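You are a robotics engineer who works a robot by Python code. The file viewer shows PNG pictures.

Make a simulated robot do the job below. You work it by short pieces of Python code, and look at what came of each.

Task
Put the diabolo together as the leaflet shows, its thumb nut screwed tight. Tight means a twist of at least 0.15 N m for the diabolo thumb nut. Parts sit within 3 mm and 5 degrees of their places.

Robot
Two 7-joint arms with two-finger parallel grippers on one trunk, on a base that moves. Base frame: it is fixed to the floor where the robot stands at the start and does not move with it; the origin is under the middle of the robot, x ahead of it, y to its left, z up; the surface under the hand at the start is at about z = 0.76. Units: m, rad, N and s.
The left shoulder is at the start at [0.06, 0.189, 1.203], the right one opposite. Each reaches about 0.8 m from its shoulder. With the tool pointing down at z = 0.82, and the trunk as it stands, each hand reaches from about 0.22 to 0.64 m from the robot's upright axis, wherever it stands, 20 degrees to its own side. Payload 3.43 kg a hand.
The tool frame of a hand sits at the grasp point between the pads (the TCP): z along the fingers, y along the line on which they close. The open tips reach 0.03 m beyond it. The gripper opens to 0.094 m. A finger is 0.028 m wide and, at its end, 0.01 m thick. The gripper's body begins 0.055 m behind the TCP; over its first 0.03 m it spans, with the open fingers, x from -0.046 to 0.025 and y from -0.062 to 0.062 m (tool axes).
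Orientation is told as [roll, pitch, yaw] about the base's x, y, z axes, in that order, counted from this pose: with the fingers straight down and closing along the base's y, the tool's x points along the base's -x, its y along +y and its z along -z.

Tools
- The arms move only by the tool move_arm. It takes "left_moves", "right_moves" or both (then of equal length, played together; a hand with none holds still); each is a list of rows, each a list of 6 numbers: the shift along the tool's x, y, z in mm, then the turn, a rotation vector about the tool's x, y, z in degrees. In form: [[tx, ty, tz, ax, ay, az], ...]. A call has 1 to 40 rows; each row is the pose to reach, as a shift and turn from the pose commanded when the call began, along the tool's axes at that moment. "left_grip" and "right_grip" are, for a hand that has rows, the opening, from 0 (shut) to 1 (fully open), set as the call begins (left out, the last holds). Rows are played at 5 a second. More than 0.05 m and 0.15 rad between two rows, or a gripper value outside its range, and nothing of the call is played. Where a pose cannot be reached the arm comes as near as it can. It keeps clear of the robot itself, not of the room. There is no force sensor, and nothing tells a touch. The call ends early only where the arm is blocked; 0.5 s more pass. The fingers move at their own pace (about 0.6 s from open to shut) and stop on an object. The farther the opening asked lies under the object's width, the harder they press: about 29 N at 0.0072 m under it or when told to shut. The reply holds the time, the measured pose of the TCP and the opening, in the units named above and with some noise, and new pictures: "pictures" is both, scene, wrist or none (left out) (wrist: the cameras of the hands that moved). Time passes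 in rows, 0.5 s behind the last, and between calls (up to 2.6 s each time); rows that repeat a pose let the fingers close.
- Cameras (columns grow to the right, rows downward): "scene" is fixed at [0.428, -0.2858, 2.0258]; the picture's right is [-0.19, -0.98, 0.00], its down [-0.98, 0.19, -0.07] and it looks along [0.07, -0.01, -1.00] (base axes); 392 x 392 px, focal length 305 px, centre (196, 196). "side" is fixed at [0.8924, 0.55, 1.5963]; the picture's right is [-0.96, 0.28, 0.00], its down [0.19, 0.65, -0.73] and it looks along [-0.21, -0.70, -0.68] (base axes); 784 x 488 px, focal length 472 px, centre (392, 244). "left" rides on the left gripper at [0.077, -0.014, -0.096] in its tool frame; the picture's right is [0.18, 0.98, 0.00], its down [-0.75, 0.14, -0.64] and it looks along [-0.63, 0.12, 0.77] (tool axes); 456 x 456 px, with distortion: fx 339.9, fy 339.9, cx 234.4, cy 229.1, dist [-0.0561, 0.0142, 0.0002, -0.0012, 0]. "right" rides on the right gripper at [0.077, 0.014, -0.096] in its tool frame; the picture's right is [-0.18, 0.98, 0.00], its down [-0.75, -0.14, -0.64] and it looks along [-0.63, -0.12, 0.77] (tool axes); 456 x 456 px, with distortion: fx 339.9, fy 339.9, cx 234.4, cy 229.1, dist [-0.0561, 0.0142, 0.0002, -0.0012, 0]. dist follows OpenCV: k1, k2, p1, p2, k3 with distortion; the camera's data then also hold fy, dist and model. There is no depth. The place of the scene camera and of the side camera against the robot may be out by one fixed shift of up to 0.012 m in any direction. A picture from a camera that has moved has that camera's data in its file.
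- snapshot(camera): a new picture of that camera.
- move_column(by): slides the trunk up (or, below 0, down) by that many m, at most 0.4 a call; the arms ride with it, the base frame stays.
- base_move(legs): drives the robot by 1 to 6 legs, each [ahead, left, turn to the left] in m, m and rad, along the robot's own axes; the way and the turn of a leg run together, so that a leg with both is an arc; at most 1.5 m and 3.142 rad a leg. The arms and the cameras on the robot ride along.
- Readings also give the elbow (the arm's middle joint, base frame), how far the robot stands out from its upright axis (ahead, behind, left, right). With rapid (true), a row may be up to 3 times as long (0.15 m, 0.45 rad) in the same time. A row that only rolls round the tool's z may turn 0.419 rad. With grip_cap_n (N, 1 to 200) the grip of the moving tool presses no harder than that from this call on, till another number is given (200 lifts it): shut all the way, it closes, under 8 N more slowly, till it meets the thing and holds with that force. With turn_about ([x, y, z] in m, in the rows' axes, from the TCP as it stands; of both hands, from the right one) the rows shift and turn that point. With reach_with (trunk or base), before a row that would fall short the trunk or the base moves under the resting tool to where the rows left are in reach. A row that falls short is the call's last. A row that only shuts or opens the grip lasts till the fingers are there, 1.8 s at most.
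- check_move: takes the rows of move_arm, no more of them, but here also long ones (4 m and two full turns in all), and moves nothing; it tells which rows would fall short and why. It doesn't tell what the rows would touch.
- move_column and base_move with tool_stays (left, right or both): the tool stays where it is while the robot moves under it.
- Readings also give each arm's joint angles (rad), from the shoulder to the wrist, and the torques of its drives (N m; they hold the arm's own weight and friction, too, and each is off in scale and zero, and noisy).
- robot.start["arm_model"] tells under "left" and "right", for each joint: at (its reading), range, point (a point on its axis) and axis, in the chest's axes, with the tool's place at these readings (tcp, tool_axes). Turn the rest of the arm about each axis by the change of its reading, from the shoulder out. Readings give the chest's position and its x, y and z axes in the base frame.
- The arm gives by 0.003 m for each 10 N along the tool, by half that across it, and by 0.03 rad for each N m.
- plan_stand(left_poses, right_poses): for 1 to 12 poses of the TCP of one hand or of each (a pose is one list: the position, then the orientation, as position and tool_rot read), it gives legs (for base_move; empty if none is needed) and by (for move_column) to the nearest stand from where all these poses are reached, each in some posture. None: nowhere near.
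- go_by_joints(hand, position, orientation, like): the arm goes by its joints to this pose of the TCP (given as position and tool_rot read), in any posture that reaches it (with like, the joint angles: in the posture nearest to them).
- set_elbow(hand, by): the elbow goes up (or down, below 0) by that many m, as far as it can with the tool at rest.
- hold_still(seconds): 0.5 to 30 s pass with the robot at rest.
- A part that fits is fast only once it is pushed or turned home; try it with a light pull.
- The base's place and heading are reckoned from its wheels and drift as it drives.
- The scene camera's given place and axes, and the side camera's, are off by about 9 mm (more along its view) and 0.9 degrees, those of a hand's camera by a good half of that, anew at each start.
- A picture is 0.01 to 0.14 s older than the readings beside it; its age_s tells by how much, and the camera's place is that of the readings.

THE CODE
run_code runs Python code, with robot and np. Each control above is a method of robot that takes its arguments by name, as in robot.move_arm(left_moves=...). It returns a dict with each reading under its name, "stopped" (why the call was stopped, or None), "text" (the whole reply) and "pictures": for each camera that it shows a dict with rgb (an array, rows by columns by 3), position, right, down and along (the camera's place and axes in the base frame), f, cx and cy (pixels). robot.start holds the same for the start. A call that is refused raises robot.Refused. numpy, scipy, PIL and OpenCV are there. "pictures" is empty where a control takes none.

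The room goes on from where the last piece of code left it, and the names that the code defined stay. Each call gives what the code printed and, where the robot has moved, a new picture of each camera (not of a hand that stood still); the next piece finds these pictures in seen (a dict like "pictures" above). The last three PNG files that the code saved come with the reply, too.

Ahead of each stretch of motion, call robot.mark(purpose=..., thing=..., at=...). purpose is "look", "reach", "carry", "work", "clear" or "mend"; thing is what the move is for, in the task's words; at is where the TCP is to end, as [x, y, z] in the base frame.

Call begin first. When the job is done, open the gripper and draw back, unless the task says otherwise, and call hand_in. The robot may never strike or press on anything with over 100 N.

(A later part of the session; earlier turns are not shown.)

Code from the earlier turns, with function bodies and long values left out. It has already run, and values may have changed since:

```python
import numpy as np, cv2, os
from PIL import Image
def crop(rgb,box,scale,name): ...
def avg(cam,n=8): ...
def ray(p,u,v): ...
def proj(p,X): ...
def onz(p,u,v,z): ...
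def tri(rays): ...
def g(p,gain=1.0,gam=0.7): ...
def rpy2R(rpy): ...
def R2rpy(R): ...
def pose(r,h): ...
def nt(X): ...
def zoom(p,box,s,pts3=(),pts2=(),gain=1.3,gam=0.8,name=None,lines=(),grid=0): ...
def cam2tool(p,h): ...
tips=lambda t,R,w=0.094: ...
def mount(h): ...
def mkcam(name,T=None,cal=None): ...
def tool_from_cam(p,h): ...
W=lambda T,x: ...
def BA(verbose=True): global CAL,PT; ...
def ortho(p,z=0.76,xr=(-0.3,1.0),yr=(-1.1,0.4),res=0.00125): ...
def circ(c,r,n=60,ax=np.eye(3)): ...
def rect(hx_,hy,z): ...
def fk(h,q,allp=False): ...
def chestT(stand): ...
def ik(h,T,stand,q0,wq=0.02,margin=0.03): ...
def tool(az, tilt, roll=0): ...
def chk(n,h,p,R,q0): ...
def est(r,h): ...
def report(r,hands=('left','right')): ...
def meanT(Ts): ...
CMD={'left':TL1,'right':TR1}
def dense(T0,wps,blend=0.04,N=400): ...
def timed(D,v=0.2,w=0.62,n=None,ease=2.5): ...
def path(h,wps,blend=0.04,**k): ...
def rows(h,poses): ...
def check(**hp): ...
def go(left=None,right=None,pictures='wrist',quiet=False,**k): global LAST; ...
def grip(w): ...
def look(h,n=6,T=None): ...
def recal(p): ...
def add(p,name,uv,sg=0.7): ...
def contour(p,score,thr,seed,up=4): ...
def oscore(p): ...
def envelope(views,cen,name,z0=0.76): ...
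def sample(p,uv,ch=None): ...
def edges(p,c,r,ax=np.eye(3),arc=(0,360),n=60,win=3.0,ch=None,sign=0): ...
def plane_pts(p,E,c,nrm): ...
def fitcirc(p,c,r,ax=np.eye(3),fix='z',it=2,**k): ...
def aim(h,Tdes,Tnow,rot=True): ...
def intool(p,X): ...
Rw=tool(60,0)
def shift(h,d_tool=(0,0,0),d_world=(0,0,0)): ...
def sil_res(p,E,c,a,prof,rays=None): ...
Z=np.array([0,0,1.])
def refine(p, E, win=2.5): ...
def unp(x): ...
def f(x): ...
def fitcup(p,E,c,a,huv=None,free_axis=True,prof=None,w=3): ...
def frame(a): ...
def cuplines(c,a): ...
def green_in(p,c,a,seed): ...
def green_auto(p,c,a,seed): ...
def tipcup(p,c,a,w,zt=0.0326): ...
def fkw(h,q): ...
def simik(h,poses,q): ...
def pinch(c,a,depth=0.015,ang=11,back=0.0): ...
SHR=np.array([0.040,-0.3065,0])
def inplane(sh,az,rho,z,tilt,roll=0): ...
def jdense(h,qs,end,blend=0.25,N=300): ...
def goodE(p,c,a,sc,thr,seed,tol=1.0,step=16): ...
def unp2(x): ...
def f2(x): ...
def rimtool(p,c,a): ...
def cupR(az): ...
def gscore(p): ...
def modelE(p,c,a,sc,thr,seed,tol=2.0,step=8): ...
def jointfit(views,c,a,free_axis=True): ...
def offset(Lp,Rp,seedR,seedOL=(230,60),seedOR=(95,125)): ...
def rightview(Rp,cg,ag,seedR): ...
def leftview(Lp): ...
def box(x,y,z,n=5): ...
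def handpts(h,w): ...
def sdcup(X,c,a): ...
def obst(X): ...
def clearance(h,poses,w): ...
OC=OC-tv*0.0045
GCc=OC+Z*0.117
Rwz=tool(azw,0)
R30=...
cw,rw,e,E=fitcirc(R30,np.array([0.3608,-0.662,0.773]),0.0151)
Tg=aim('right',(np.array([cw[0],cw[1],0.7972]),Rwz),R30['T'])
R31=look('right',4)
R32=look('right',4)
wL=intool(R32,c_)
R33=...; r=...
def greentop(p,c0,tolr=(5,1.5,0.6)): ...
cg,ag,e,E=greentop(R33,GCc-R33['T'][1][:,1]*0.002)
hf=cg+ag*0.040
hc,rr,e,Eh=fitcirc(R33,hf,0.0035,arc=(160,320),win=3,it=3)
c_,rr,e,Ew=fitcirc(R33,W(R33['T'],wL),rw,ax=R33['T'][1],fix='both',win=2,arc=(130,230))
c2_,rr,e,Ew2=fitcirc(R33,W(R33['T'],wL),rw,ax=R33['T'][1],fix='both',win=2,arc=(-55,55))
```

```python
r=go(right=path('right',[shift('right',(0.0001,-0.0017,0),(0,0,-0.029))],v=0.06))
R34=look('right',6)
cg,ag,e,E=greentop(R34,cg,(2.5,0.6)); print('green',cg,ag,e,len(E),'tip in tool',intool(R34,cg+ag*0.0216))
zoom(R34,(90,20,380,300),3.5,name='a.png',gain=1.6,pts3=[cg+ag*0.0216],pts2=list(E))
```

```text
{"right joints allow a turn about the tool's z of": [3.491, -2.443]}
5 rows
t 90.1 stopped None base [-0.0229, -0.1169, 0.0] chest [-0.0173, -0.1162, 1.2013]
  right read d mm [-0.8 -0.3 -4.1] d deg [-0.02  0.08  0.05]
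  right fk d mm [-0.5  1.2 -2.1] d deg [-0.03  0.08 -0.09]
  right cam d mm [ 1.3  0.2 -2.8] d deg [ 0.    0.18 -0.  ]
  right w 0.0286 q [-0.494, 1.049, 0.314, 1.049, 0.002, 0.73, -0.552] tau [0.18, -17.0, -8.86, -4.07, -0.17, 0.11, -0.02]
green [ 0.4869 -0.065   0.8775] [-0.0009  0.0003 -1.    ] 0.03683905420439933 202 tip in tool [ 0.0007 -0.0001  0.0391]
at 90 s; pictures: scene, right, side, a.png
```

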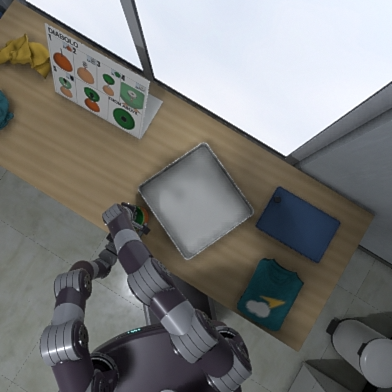

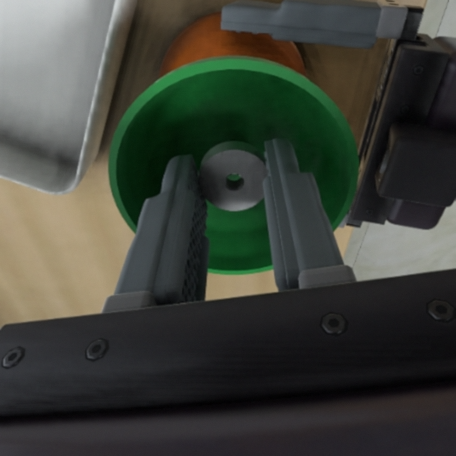

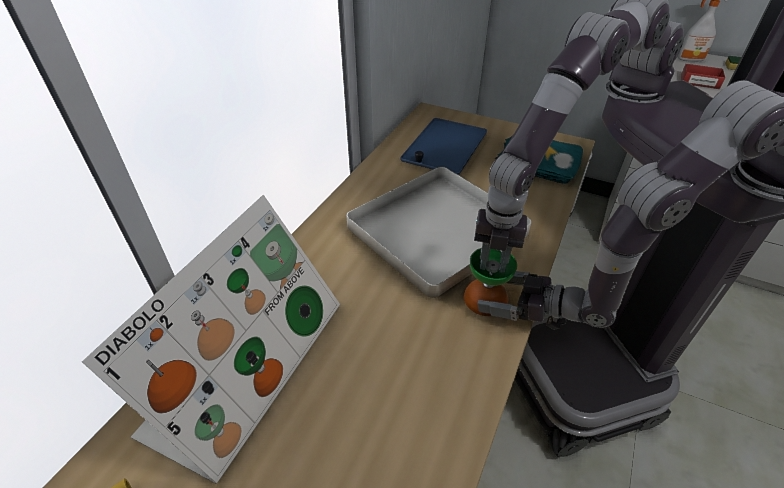

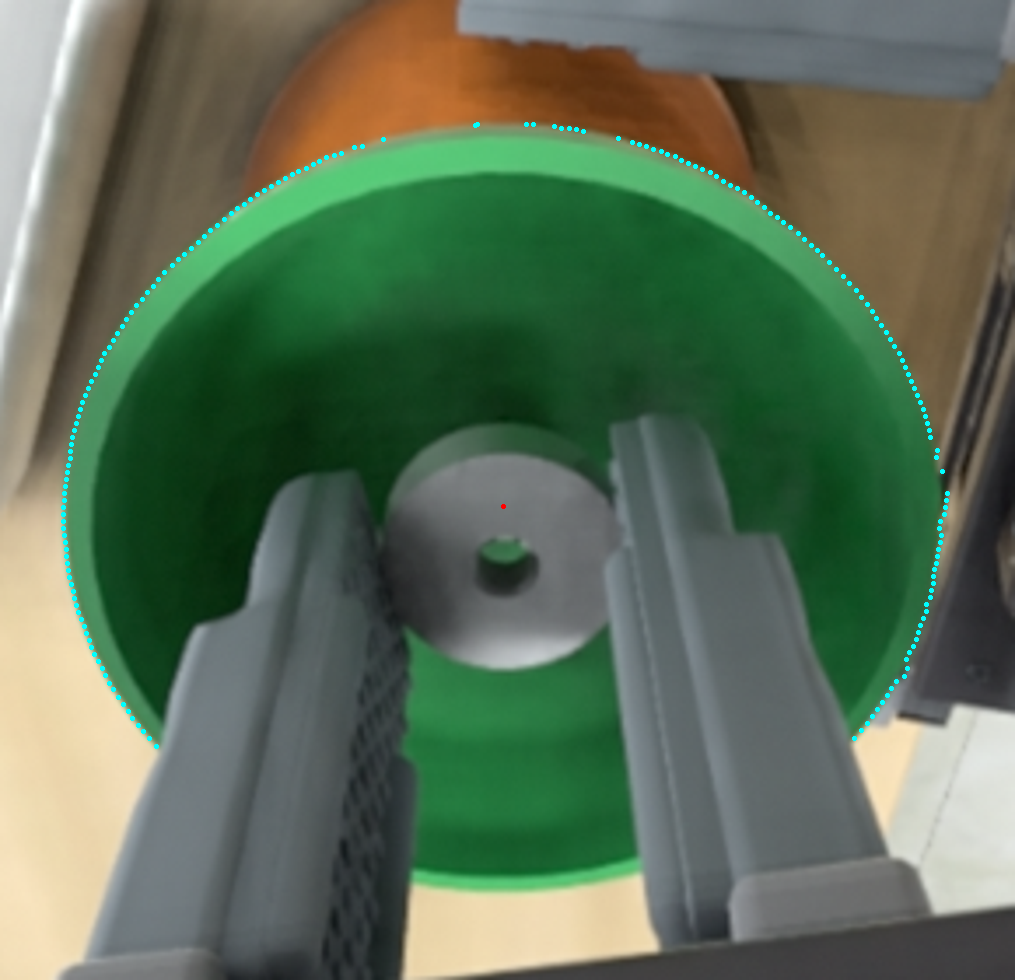

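```python
r=go(right=path('right',[shift('right',(0.0002,-0.0002,0),(0,0,-0.0168))],v=0.03))
R35=look('right',6)
cg,ag,e,E=greentop(R35,cg,(2.5,0.6)); print('green',cg,ag,e,len(E),'tip in tool',intool(R35,cg+ag*0.0216))
zoom(R35,(160,110,310,250),7,name='a.png',gain=2,pts3=[cg+ag*0.0216])
```

```text
{"right joints allow a turn about the tool's z of": [3.491, -2.443]}
6 rows
t 91.7 stopped None base [-0.0229, -0.1169, 0.0] chest [-0.0172, -0.116, 1.2014]
  right read d mm [-1.  -0.4 -1.9] d deg [0.08 0.02 0.05]
  right fk d mm [ 0.1  0.8 -1.2] d deg [ 0.07 -0.12 -0.15]
  right cam d mm [ 1.8 -0.2 -2.1] d deg [-0.03  0.03 -0.01]
  right w 0.0286 q [-0.492, 1.087, 0.318, 1.026, 0.002, 0.707, -0.553] tau [0.62, -15.16, -8.05, -3.63, -0.31, 0.53, -0.01]
green [ 0.4872 -0.0648  0.8793] [-0.0002 -0.0002 -1.    ] 0.04366627652607298 193 tip in tool [0.0001 0.0004 0.0218]
at 92 s; pictures: scene, right, side, a.png
```

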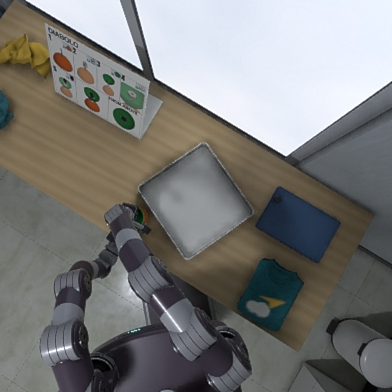

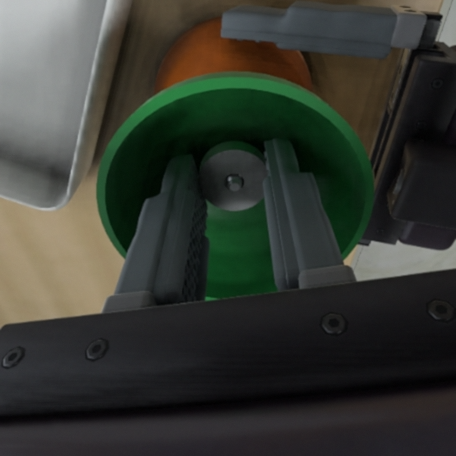

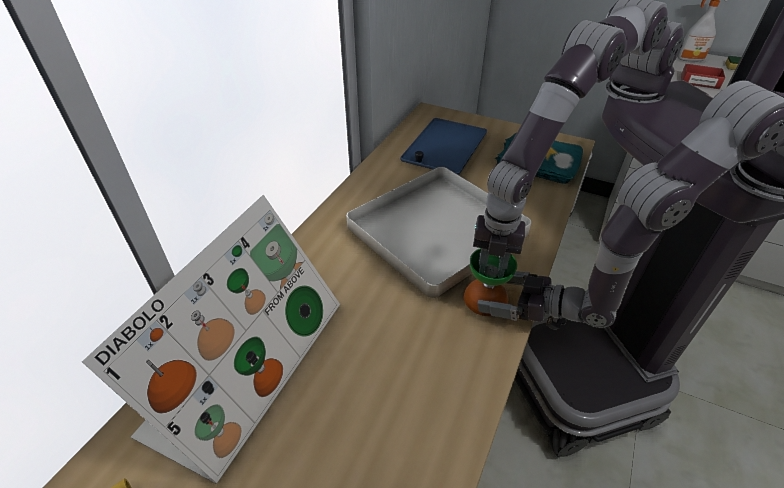

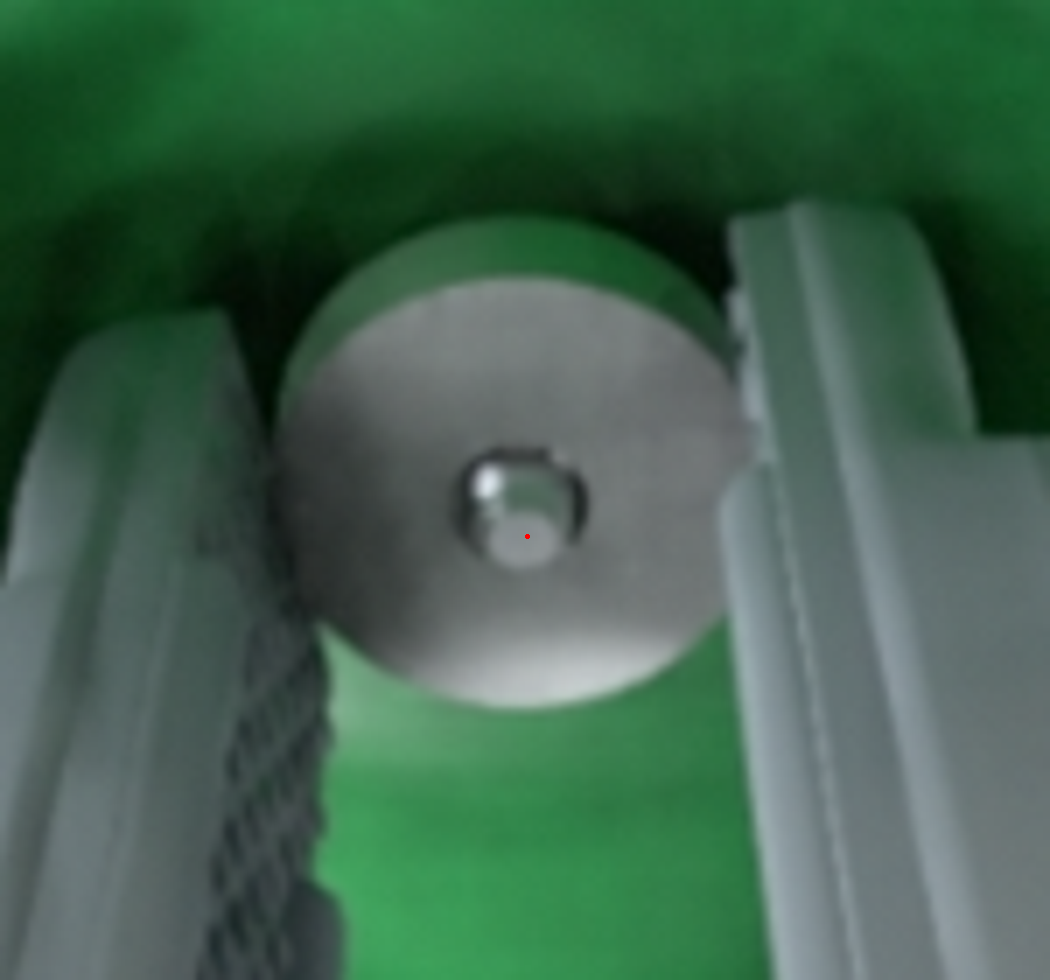

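```python
AXCMD=CMD['right']; AXT=W(R35['T'],[0.0,0.0001,0.0218]); AXREF=R35['T']
T1=shift('right',d_world=(0,0,0.003)); T2=shift('right',d_world=(0,0,0.058))
robot.mark(purpose='clear',thing='washer',at=list(T2[0]))
r=go(right=[T1,T1]+timed(dense(T1,[T2]),v=0.12,ease=1.5),right_grip=grip(0.034))
R36=look('right',8)
cg,ag,e,E=greentop(R36,cg,(3,0.6)); print('green',cg,ag,e,len(E),'tip in tool',intool(R36,cg+ag*0.0216))
cw2,rr,e,Ew=fitcirc(R36,cg+ag*0.032,rw,fix='r',win=4,it=3); print('washer top',cw2,'below rim',(cg-cw2)*1000,e)
zoom(R36,(180,70,290,180),9,name='a.png',gain=1.6,pts3=[cg+ag*0.0216],pts2=list(Ew),lines=[circ(cw2-Z*0.0083,rw)])
```

```text
{"right joints allow a turn about the tool's z of": [3.491, -2.443]}
6 rows
t 93.3 stopped None base [-0.0229, -0.1169, 0.0] chest [-0.0173, -0.1161, 1.2013]
  right read d mm [ 0.8  0.2 -2.7] d deg [0.08 0.02 0.05]
  right fk d mm [ 0.9  1.2 -1.7] d deg [ 0.03 -0.02 -0.04]
  right cam d mm [ 3.2 -0.5 -1.3] d deg [ 0.11 -0.08  0.03]
  right w 0.0338 q [-0.492, 0.953, 0.305, 1.098, 0.002, 0.784, -0.555] tau [-0.22, -16.28, -9.4, -4.79, -0.2, 0.23, 0.05]
green [ 0.4873 -0.0648  0.88  ] [-0.0013 -0.001  -1.    ] 0.04274018969434337 232 tip in tool [0.0011 0.0014 0.079 ]
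washer top [ 0.4876 -0.0649  0.8464] below rim [-0.3194  0.0445 33.5587] 0.05275766052232657
at 93 s; pictures: scene, right, side, a.png
```

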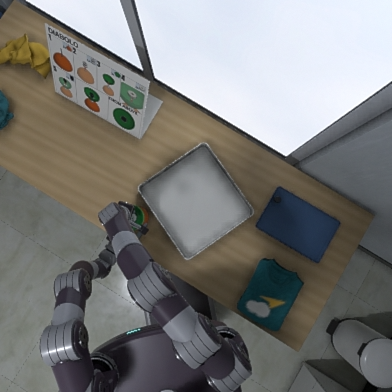

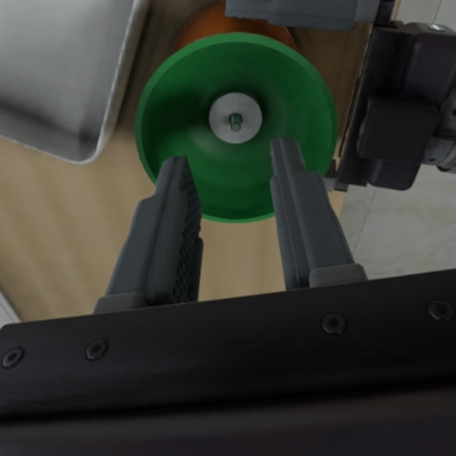

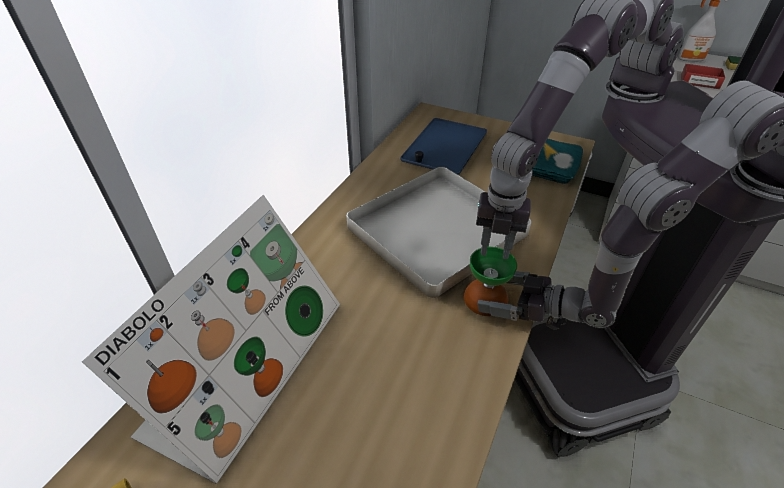

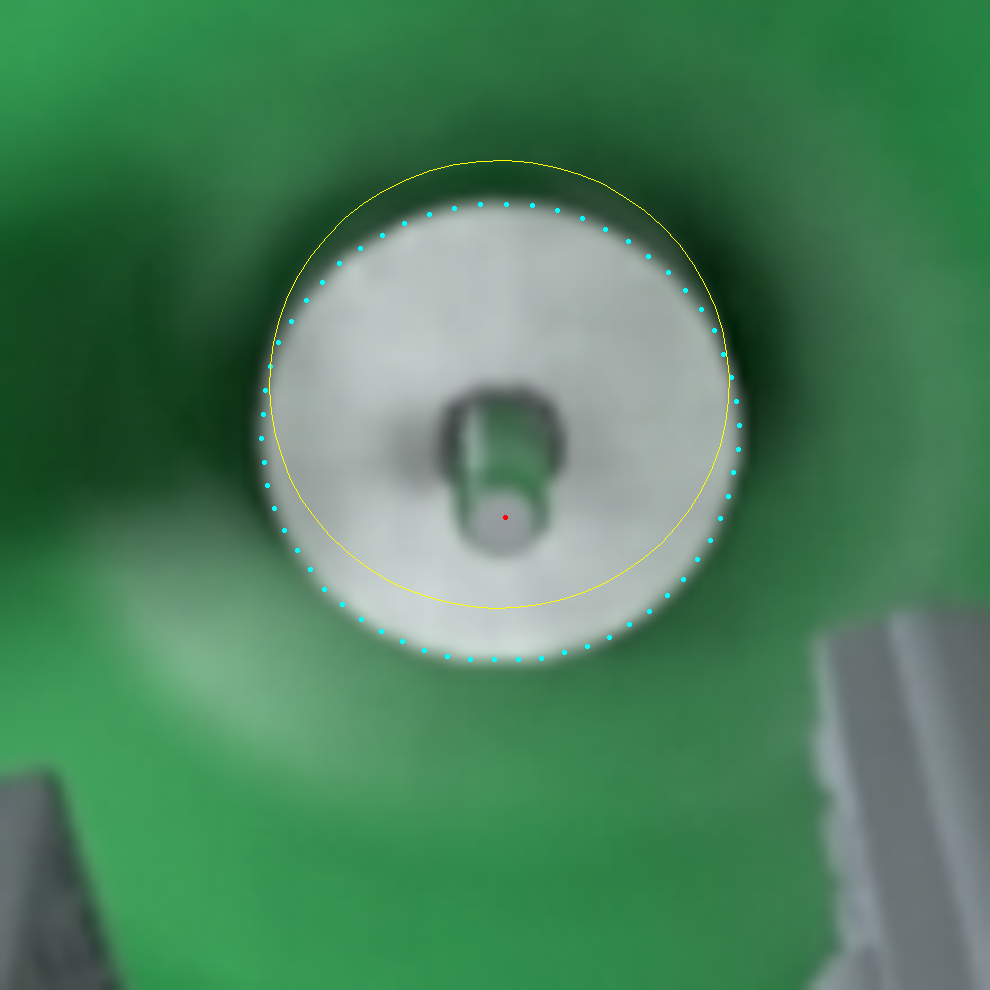

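```python
NT=np.array([0.448,-0.6487,0.7915])
azn=np.degrees(np.arctan2(*(NT-SHR)[1::-1])); yawn=azn+np.degrees(2.8); print(azn,yawn)
Rn=tool(yawn,0)
t0,R0_=CMD['right']
Th=(np.array([NT[0],NT[1],0.862])-np.array([-0.0005,0.0005,-0.001]),Rn)
pl=path('right',[(np.array([0.50,-0.20,0.945]),tool(75,0)),(np.array([0.49,-0.50,0.905]),tool(105,0)),Th],blend=0.1,v=0.22,ease=2.5)
clearance('right',pl,0.04); rc=check(right=pl)
if 'every row' in rc['text']:
    robot.mark(purpose='reach',thing='thumb nut',at=[NT[0],NT[1],0.806])
    r=go(right=pl,right_grip=grip(0.038))
    R37=look('right',8)
    zoom(R37,(180,80,290,190),9,name='a.png',gain=2.5,pts3=[NT],lines=[circ(NT,0.012)])
```

```text
-39.98741811080449 120.44076452582598
fingers {'table': (72, 16), 'orange': (100, 0), 'green': (31, 0), 'tray': (48, 13)}
body {'table': (158, 16), 'orange': (186, 0), 'green': (115, 5), 'tray': (115, 16)}
cam {'table': (187, 16), 'orange': (228, 0), 'green': (147, 0), 'tray': (162, 14)}
every row is in reach
{"right joints allow a turn about the tool's z of": [5.76, -0.175]}
17 rows
t 97.8 stopped None base [-0.0229, -0.1169, 0.0] chest [-0.0184, -0.1188, 1.2]
  right read d mm [-0.1  1.5 -5.1] d deg [ 0.09  0.19 -0.41]
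  right fk d mm [-0.4  2.5 -3.8] d deg [ 0.03  0.18 -0.26]
  right cam d mm [ 1.7  1.6 -3.4] d deg [ 0.    0.17 -0.32]
  right w 0.0377 q [0.696, 1.26, 0.236, 0.838, -0.002, 0.81, -2.791] tau [0.02, -17.52, -9.11, -4.39, -0.24, 0.19, 0.04]
at 98 s; pictures: scene, right, side, a.png
```

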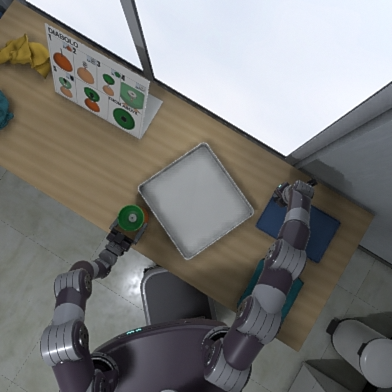

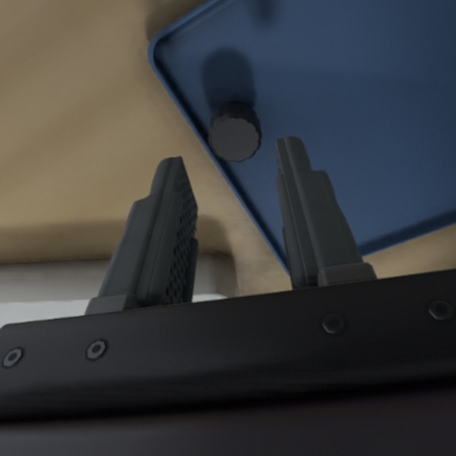

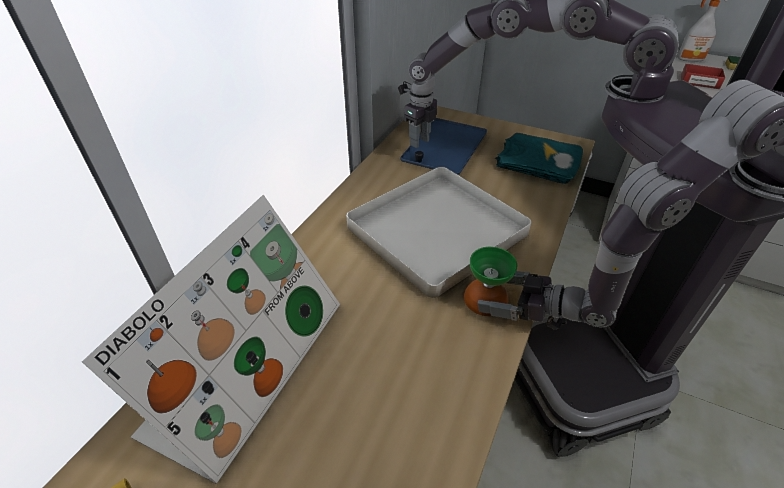

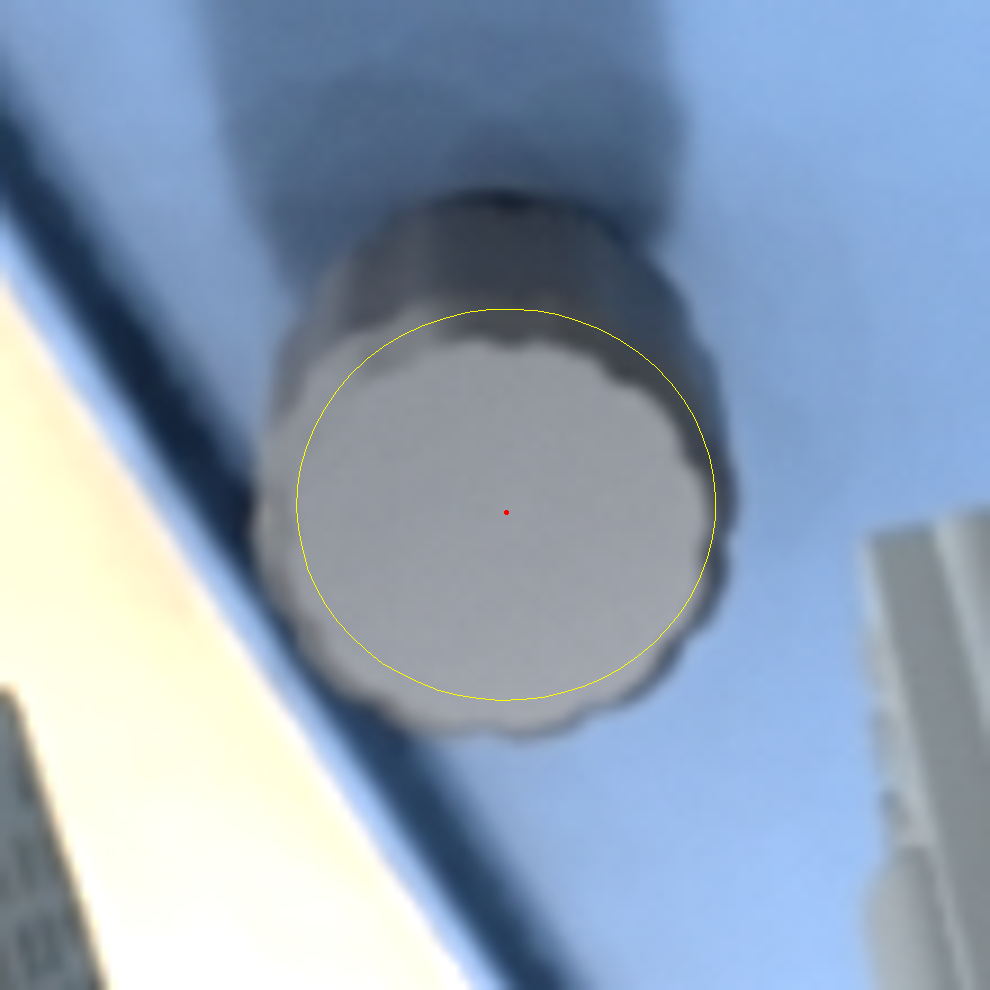

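```python
c1,r1,e,E1=fitcirc(R37,onz(R37,180+494/9,80+541/9,0.793),0.012,win=1.6,it=2); c0,r0,e0,E0=fitcirc(R30,onz(R30,330+428/9,145+525/9,0.793),0.012,win=1.6,it=2)
print(c1,r1,c0,r0)
X,e=tri([ray(R37,*proj(R37,c1)[0]),ray(R30,*proj(R30,c0)[0])]); print(X,e,intool(R37,X))
NT=X
def nutlines(X,H=0.029,hh=0.018): return [circ(X,0.012),circ(X-Z*0.002,0.0137),circ(X-Z*hh,0.0137),circ(X-Z*H,0.009)]
zoom(R30,(330,145,420,235),9,name='b.png',gain=2.5,lines=nutlines(X),pts2=list(E0))
zoom(R37,(180,80,290,190),8,name='a.png',gain=2.5,lines=nutlines(X),pts2=list(E1))
zoom(R31,(360,200,456,290),9,name='c.png',gain=3,lines=nutlines(X))
```

```text
[ 0.448  -0.6473  0.793 ] 0.01203488490976573 [ 0.4491 -0.6489  0.793 ] 0.011917181646085382
[ 0.4481 -0.6482  0.7944] [np.float64(0.0002767521555435293), np.float64(0.00027675215554365105)] [0.0005 0.001  0.0645]
at 98 s; pictures: b.png, a.png, c.png
```

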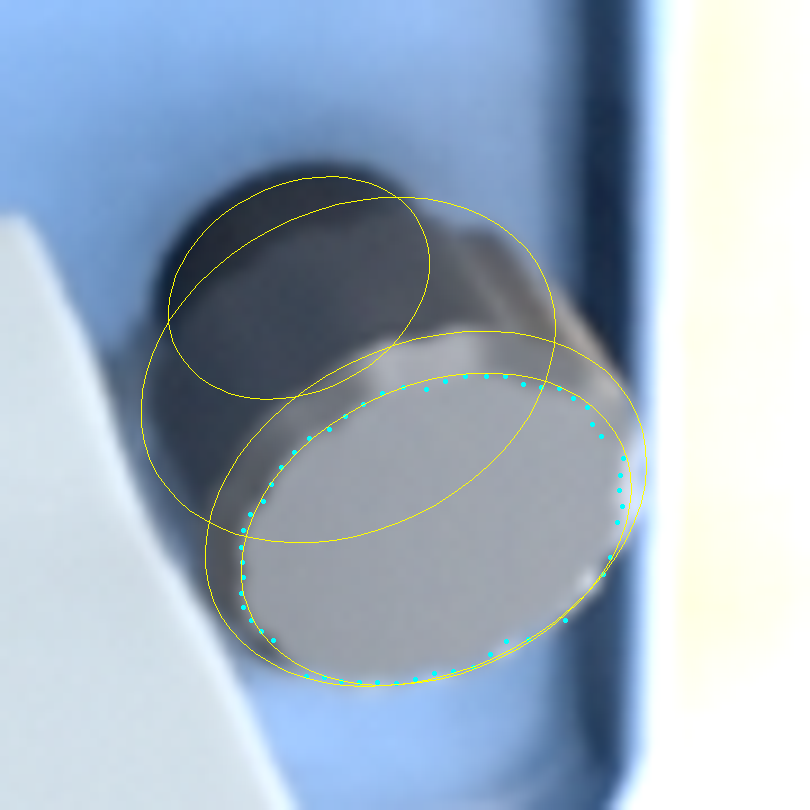

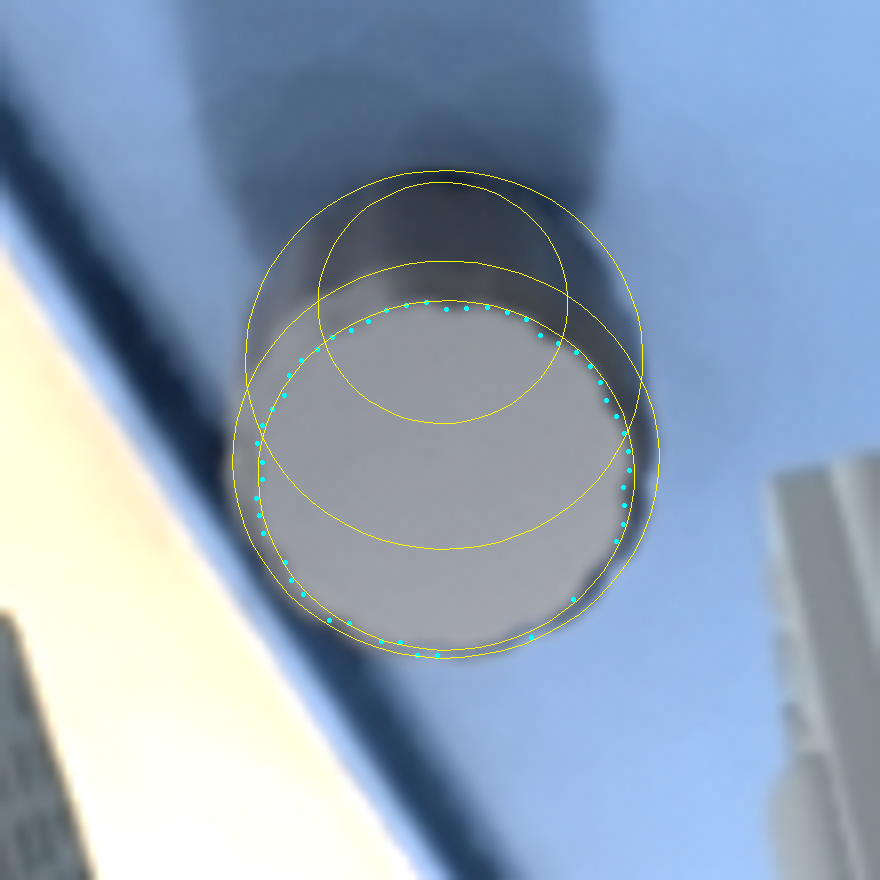

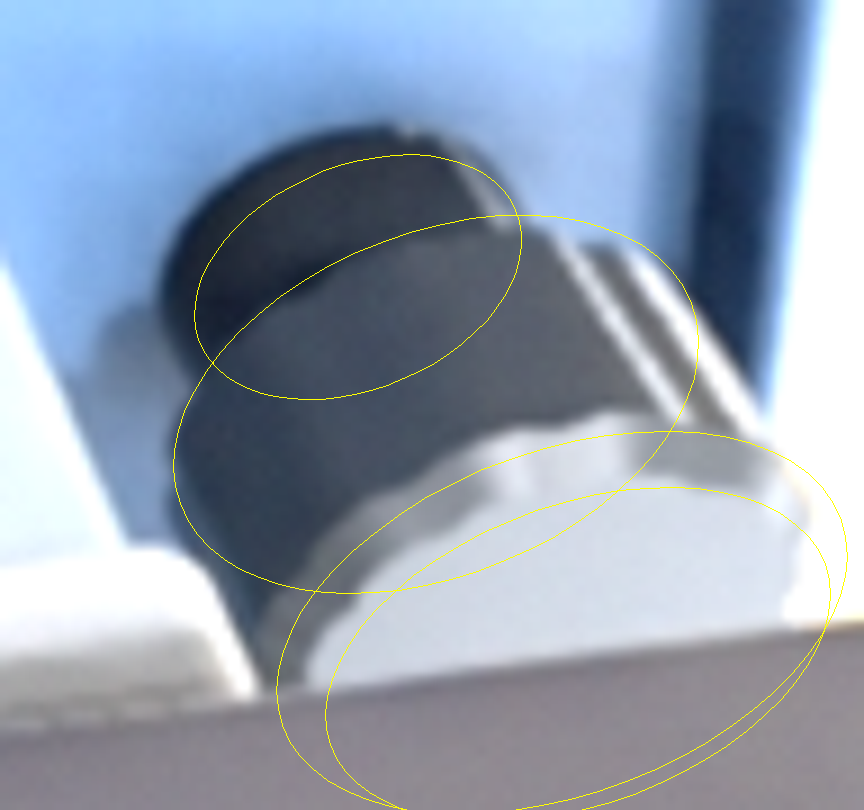

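```python
Tg=aim('right',(np.array([NT[0],NT[1],0.807]),Rn),R37['T'])
robot.mark(purpose='reach',thing='thumb nut',at=list(Tg[0]))
r=go(right=path('right',[(Tg[0]+[0,0,0.03],Tg[1]),Tg],v=0.08,blend=0.01))
R38=look('right',8)
c1,r1,e,E1=fitcirc(R38,NT,0.0119,win=3,it=3); print(c1,r1,e,intool(R38,c1))
c2,r2,e,E2=fitcirc(R38,c1,0.0119,fix='r',win=2,it=2); print(c2,r2,e,intool(R38,c2))
zoom(R38,(170,120,300,250),8,name='a.png',gain=3,lines=nutlines(c1,hh=0.016),pts2=list(E1))
```

```text
{"right joints allow a turn about the tool's z of": [5.76, -0.175]}
6 rows
t 99.3 stopped None base [-0.0229, -0.1169, 0.0] chest [-0.0182, -0.119, 1.2]
  right read d mm [-0.9  0.2 -1.3] d deg [ 0.03 -0.03 -0.05]
  right fk d mm [-0.9  0.9 -1.2] d deg [ 0.03 -0.13 -0.07]
  right cam d mm [-0.  -0.7 -0.4] d deg [-0.01 -0.12 -0.02]
  right w 0.0377 q [0.703, 1.422, 0.204, 0.724, 0.005, 0.787, -2.812] tau [0.0, -18.0, -8.54, -4.05, -0.22, 0.07, 0.05]
[ 0.4483 -0.6487  0.7944] 0.01221603789695716 0.19333241083837638 [-0.0004 -0.0016  0.0157]
[ 0.4488 -0.6502  0.7966] 0.0119 0.20942099123766234 [ 0.0011 -0.0012  0.0135]
at 99 s; pictures: scene, right, side, a.png
```

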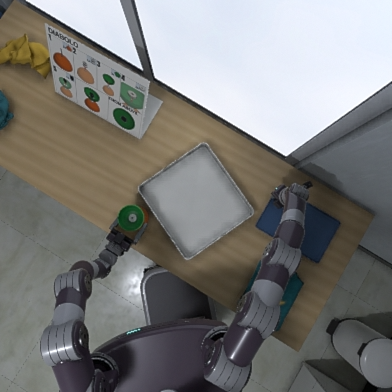

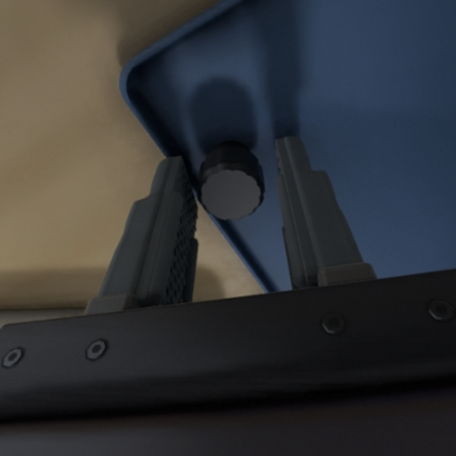

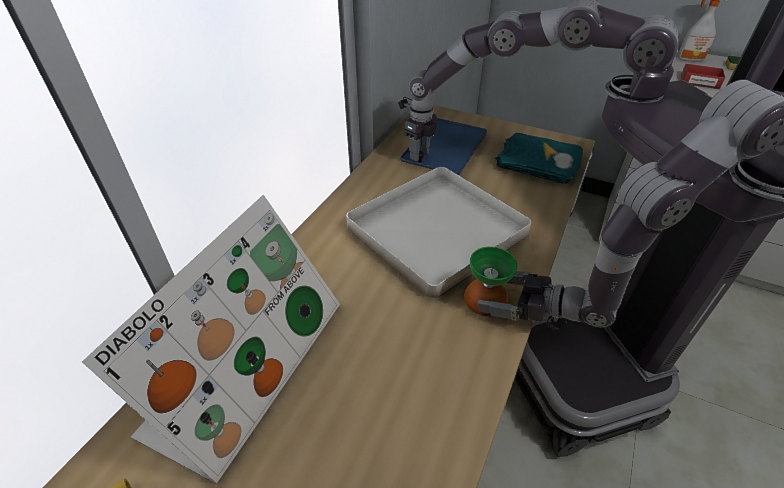

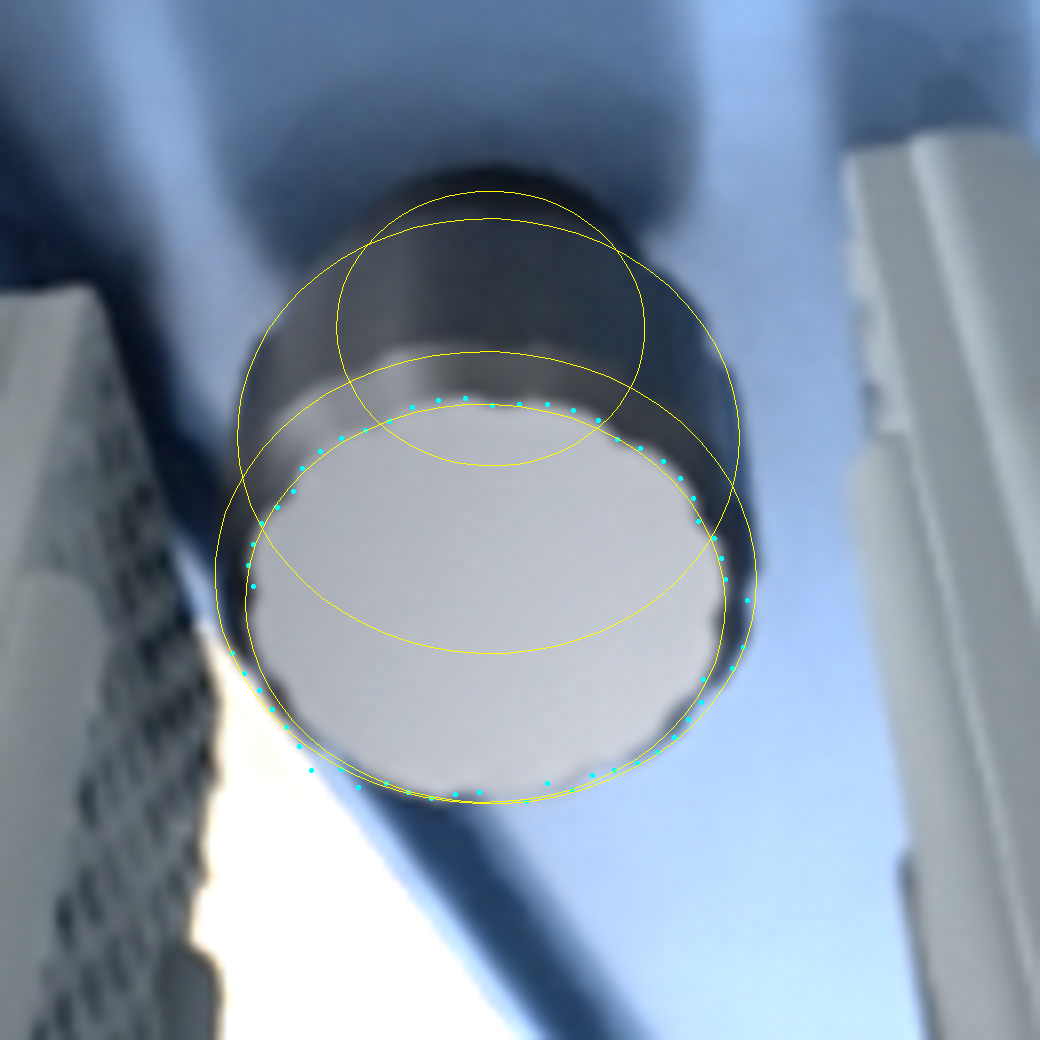

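```python
Tg=shift('right',(0,-0.0015,0),(0,0,-0.0022))
r=go(right=[Tg],pictures='none',quiet=True)
r=go(right=[Tg],right_grip=grip(0.018))
R39=look('right',8)
c1,r1,e,E1=fitcirc(R39,NT,0.0119,win=1.8,it=3,fix='both',sign=-1); print(c1,r1,e,intool(R39,c1))
zoom(R39,(170,120,300,250),8,name='a.png',gain=3,lines=nutlines(c1,hh=0.016),pts2=list(E1))
```

```text
{"right joints allow a turn about the tool's z of": [5.76, -0.175]}
{"right joints allow a turn about the tool's z of": [5.76, -0.175]}
1 rows
t 100.4 stopped None base [-0.0229, -0.1169, 0.0] chest [-0.0184, -0.1189, 1.1999]
  right read d mm [-0.2  0.2 -3.8] d deg [ 0.03 -0.03 -0.05]
  right fk d mm [-1.8  0.4 -1.2] d deg [ 0.03 -0.14 -0.13]
  right cam d mm [-0.9 -0.4 -0.7] d deg [ 0.11 -0.   -0.14]
  right w 0.0268 q [0.702, 1.433, 0.199, 0.716, 0.005, 0.789, -2.81] tau [0.33, -17.47, -8.95, -4.52, -0.19, 0.14, 0.01]
[ 0.4486 -0.6485  0.7944] 0.0119 0.28262597252618793 [-0.0004 -0.0008  0.0126]
at 100 s; pictures: scene, right, side, a.png
```

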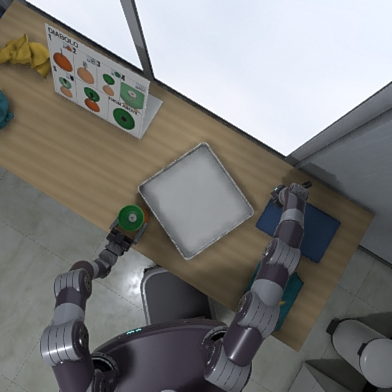

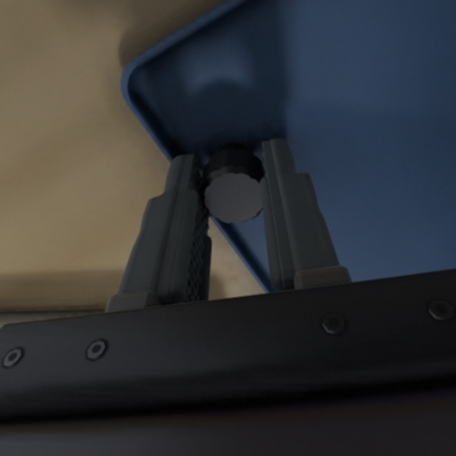

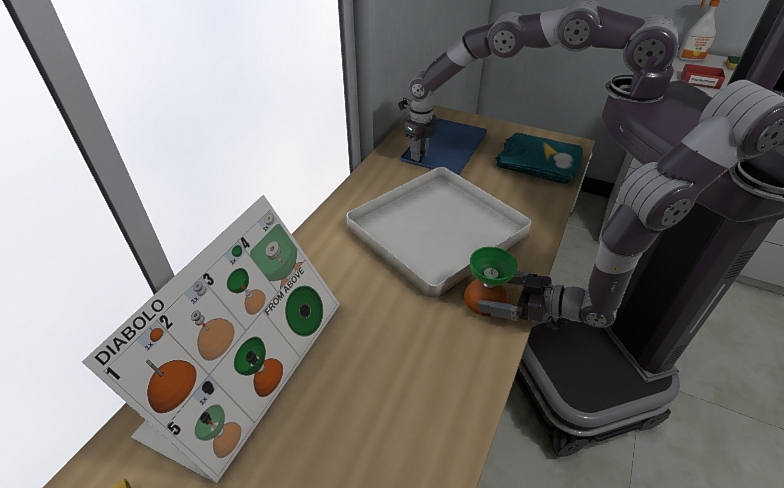

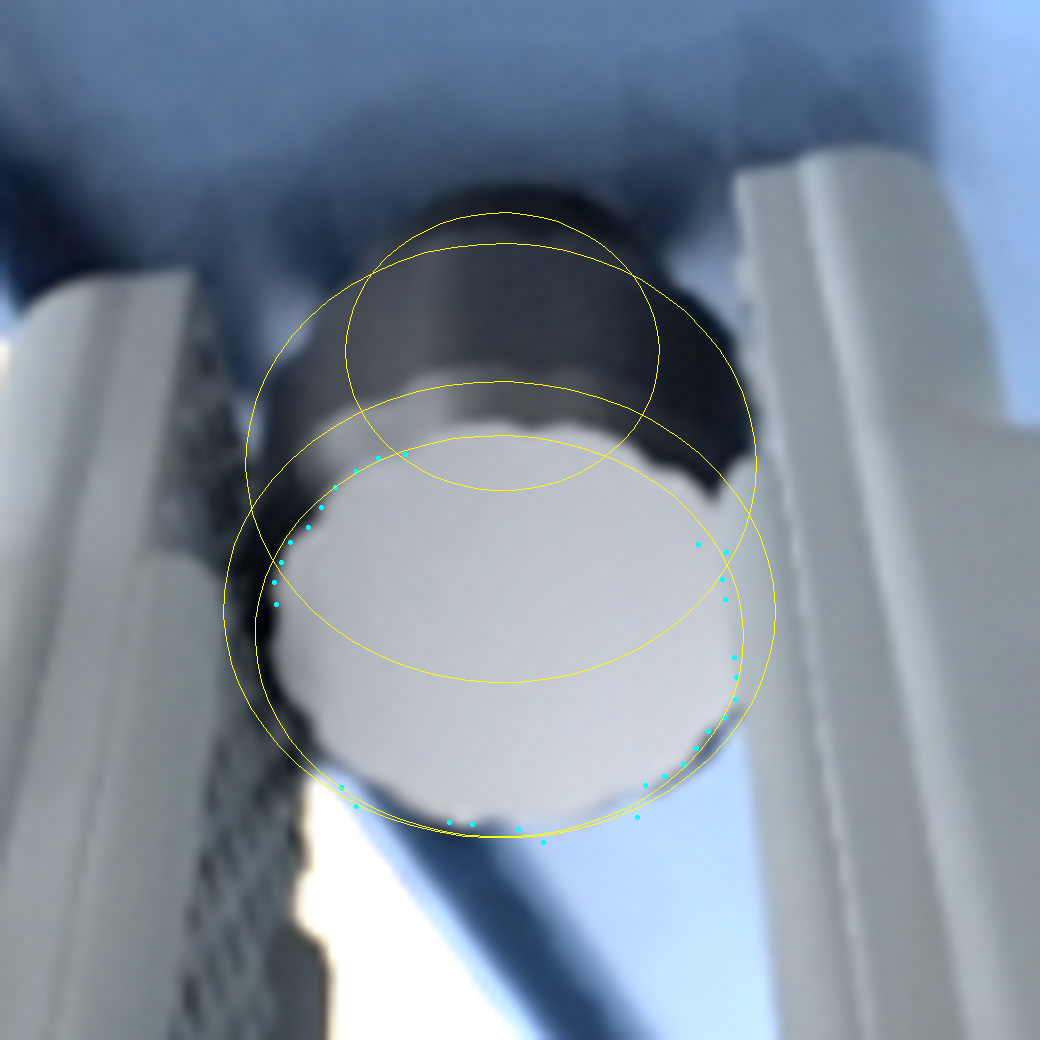

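```python
t0,R0_=CMD['right']
azx=np.degrees(np.arctan2(*(AXT-SHR)[1::-1])); yaw0=azx+np.degrees(2.88); print(azx,yaw0)
Rs=tool(yaw0,0)
Th=(np.array([AXCMD[0][0],AXCMD[0][1],0.932]),Rs)
pl=path('right',[(t0+[0,0,0.10],R0_),(np.array([0.51,-0.36,0.955]),tool(156,0)),(Th[0]+[0.005,-0.03,0.025],tool(yaw0-3,0)),Th],blend=0.06,v=0.22,ease=3)
clearance('right',pl,0.03); rc=check(right=pl)
print('nut low',min(obst(np.array([W(T,[0,0,0.043])]))['green'][0] for T in pl))
if 'every row' in rc['text']:
    robot.mark(purpose='carry',thing='thumb nut',at=[AXT[0],AXT[1],0.898])
    r=go(right=pl)
    R40=look('right',8)
    cg,ag,e,E=greentop(R40,cg,(4,1.5,0.6)); print('green',cg,ag,e,len(E),'tip in tool',intool(R40,cg+ag*0.0216))
    zoom(R40,(190,90,280,235),7.5,name='a.png',gain=2.2,pts3=[cg+ag*0.0216],lines=nutlines(W(R40['T'],[0,0,0.0132]),H=0.030,hh=0.016))
    print(r['left_gripper_width'])
```

```text
28.363441875417625 193.37528687309472
fingers {'table': (24, 0), 'orange': (93, 18), 'green': (24, 18), 'tray': (74, 3)}
body {'table': (110, 0), 'orange': (179, 18), 'green': (110, 18), 'tray': (68, 0)}
cam {'table': (140, 0), 'orange': (220, 18), 'green': (139, 18), 'tray': (142, 0)}
every row is in reach
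nut low 0.011700000000000044
{"right joints allow a turn about the tool's z of": [5.76, 0.0]}
19 rows
t 105.2 stopped None base [-0.0229, -0.1169, 0.0] chest [-0.0183, -0.1169, 1.2061]
  right read d mm [-0.7 -0.4 -3.8] d deg [-0.06 -0.01  0.12]
  right fk d mm [-1.8  1.5 -2.2] d deg [-0.03 -0.06  0.12]
  right cam d mm [ 0.7  0.1 -2. ] d deg [ 0.05 -0.13  0.11]
  right w 0.0268 q [-0.496, 0.974, 0.318, 1.084, 0.0, 0.764, -2.88] tau [0.3, -16.82, -8.84, -4.12, -0.21, 0.06, 0.01]
green [ 0.4878 -0.0657  0.8788] [-0.0001 -0.0001 -1.    ] 0.07075809934339261 198 tip in tool [0.0007 0.0013 0.0722]
0.091
at 105 s; pictures: scene, right, side, a.png
```

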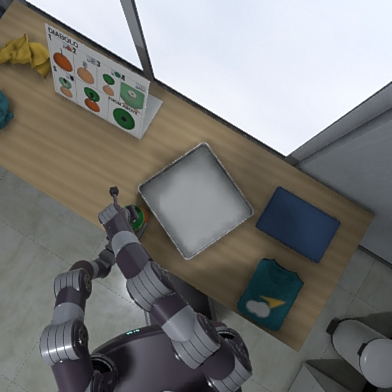

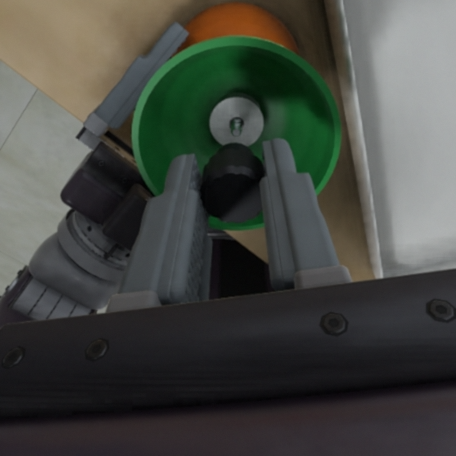

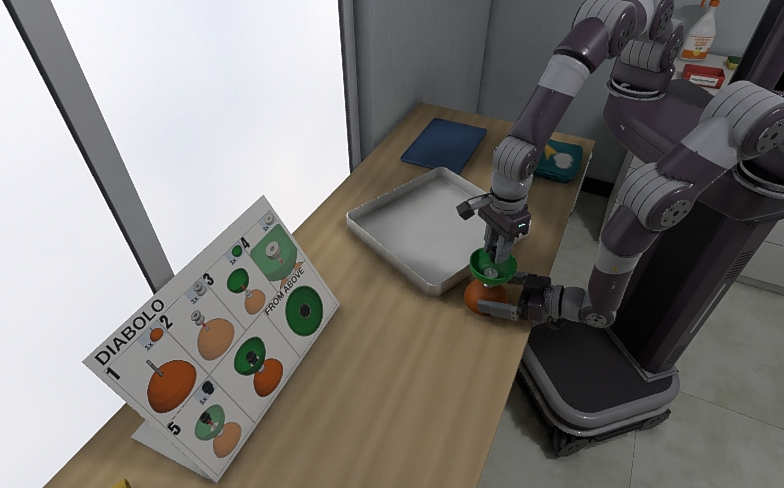

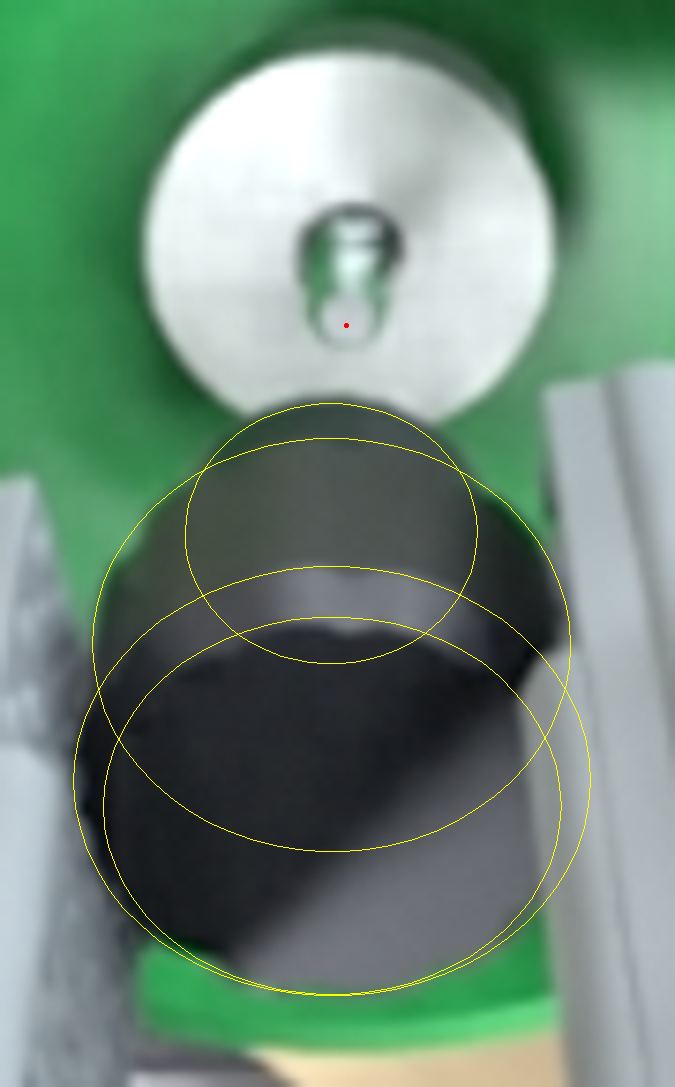

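```python
r=go(right=path('right',[shift('right',(0.0007,0.0013,0),(0,0,-0.026))],v=0.06))
R41=look('right',10)
cg,ag,e,E=greentop(R41,cg,(2.5,0.6)); print('green',cg,ag,e,len(E),'tip in tool',intool(R41,cg+ag*0.0216))
out=Image.new('RGB',(1280,880))
for i,p in enumerate((R39,R41)):
    out.paste(zoom(p,(195,125,275,235),8,gain=3.5,gam=0.6,lines=[circ(W(p['T'],[0,0,z]),r_,ax=p['T'][1]) for z,r_ in((0.0132,0.0119),(0.043,0.010))]),(640*i,0))
out.save('a.png')
```

```text
{"right joints allow a turn about the tool's z of": [5.76, 0.0]}
5 rows
t 106.5 stopped None base [-0.0229, -0.1169, 0.0] chest [-0.0183, -0.1169, 1.2061]
  right read d mm [-1.6 -1.5 -4.1] d deg [-0.06 -0.01  0.12]
  right fk d mm [-1.5 -1.1 -2.3] d deg [-0.08 -0.14  0.2 ]
  right cam d mm [ 0.5 -2.4 -2.6] d deg [-0.07  0.05  0.15]
  right w 0.0268 q [-0.489, 1.033, 0.326, 1.052, -0.002, 0.728, -2.887] tau [0.52, -16.14, -9.31, -4.6, -0.21, 0.19, 0.0]
green [ 0.4878 -0.0649  0.8787] [ 0.0023 -0.0001 -1.    ] 0.04323705971250827 187 tip in tool [ 0.0011 -0.0028  0.0459]
at 107 s; pictures: scene, right, side, a.png
```

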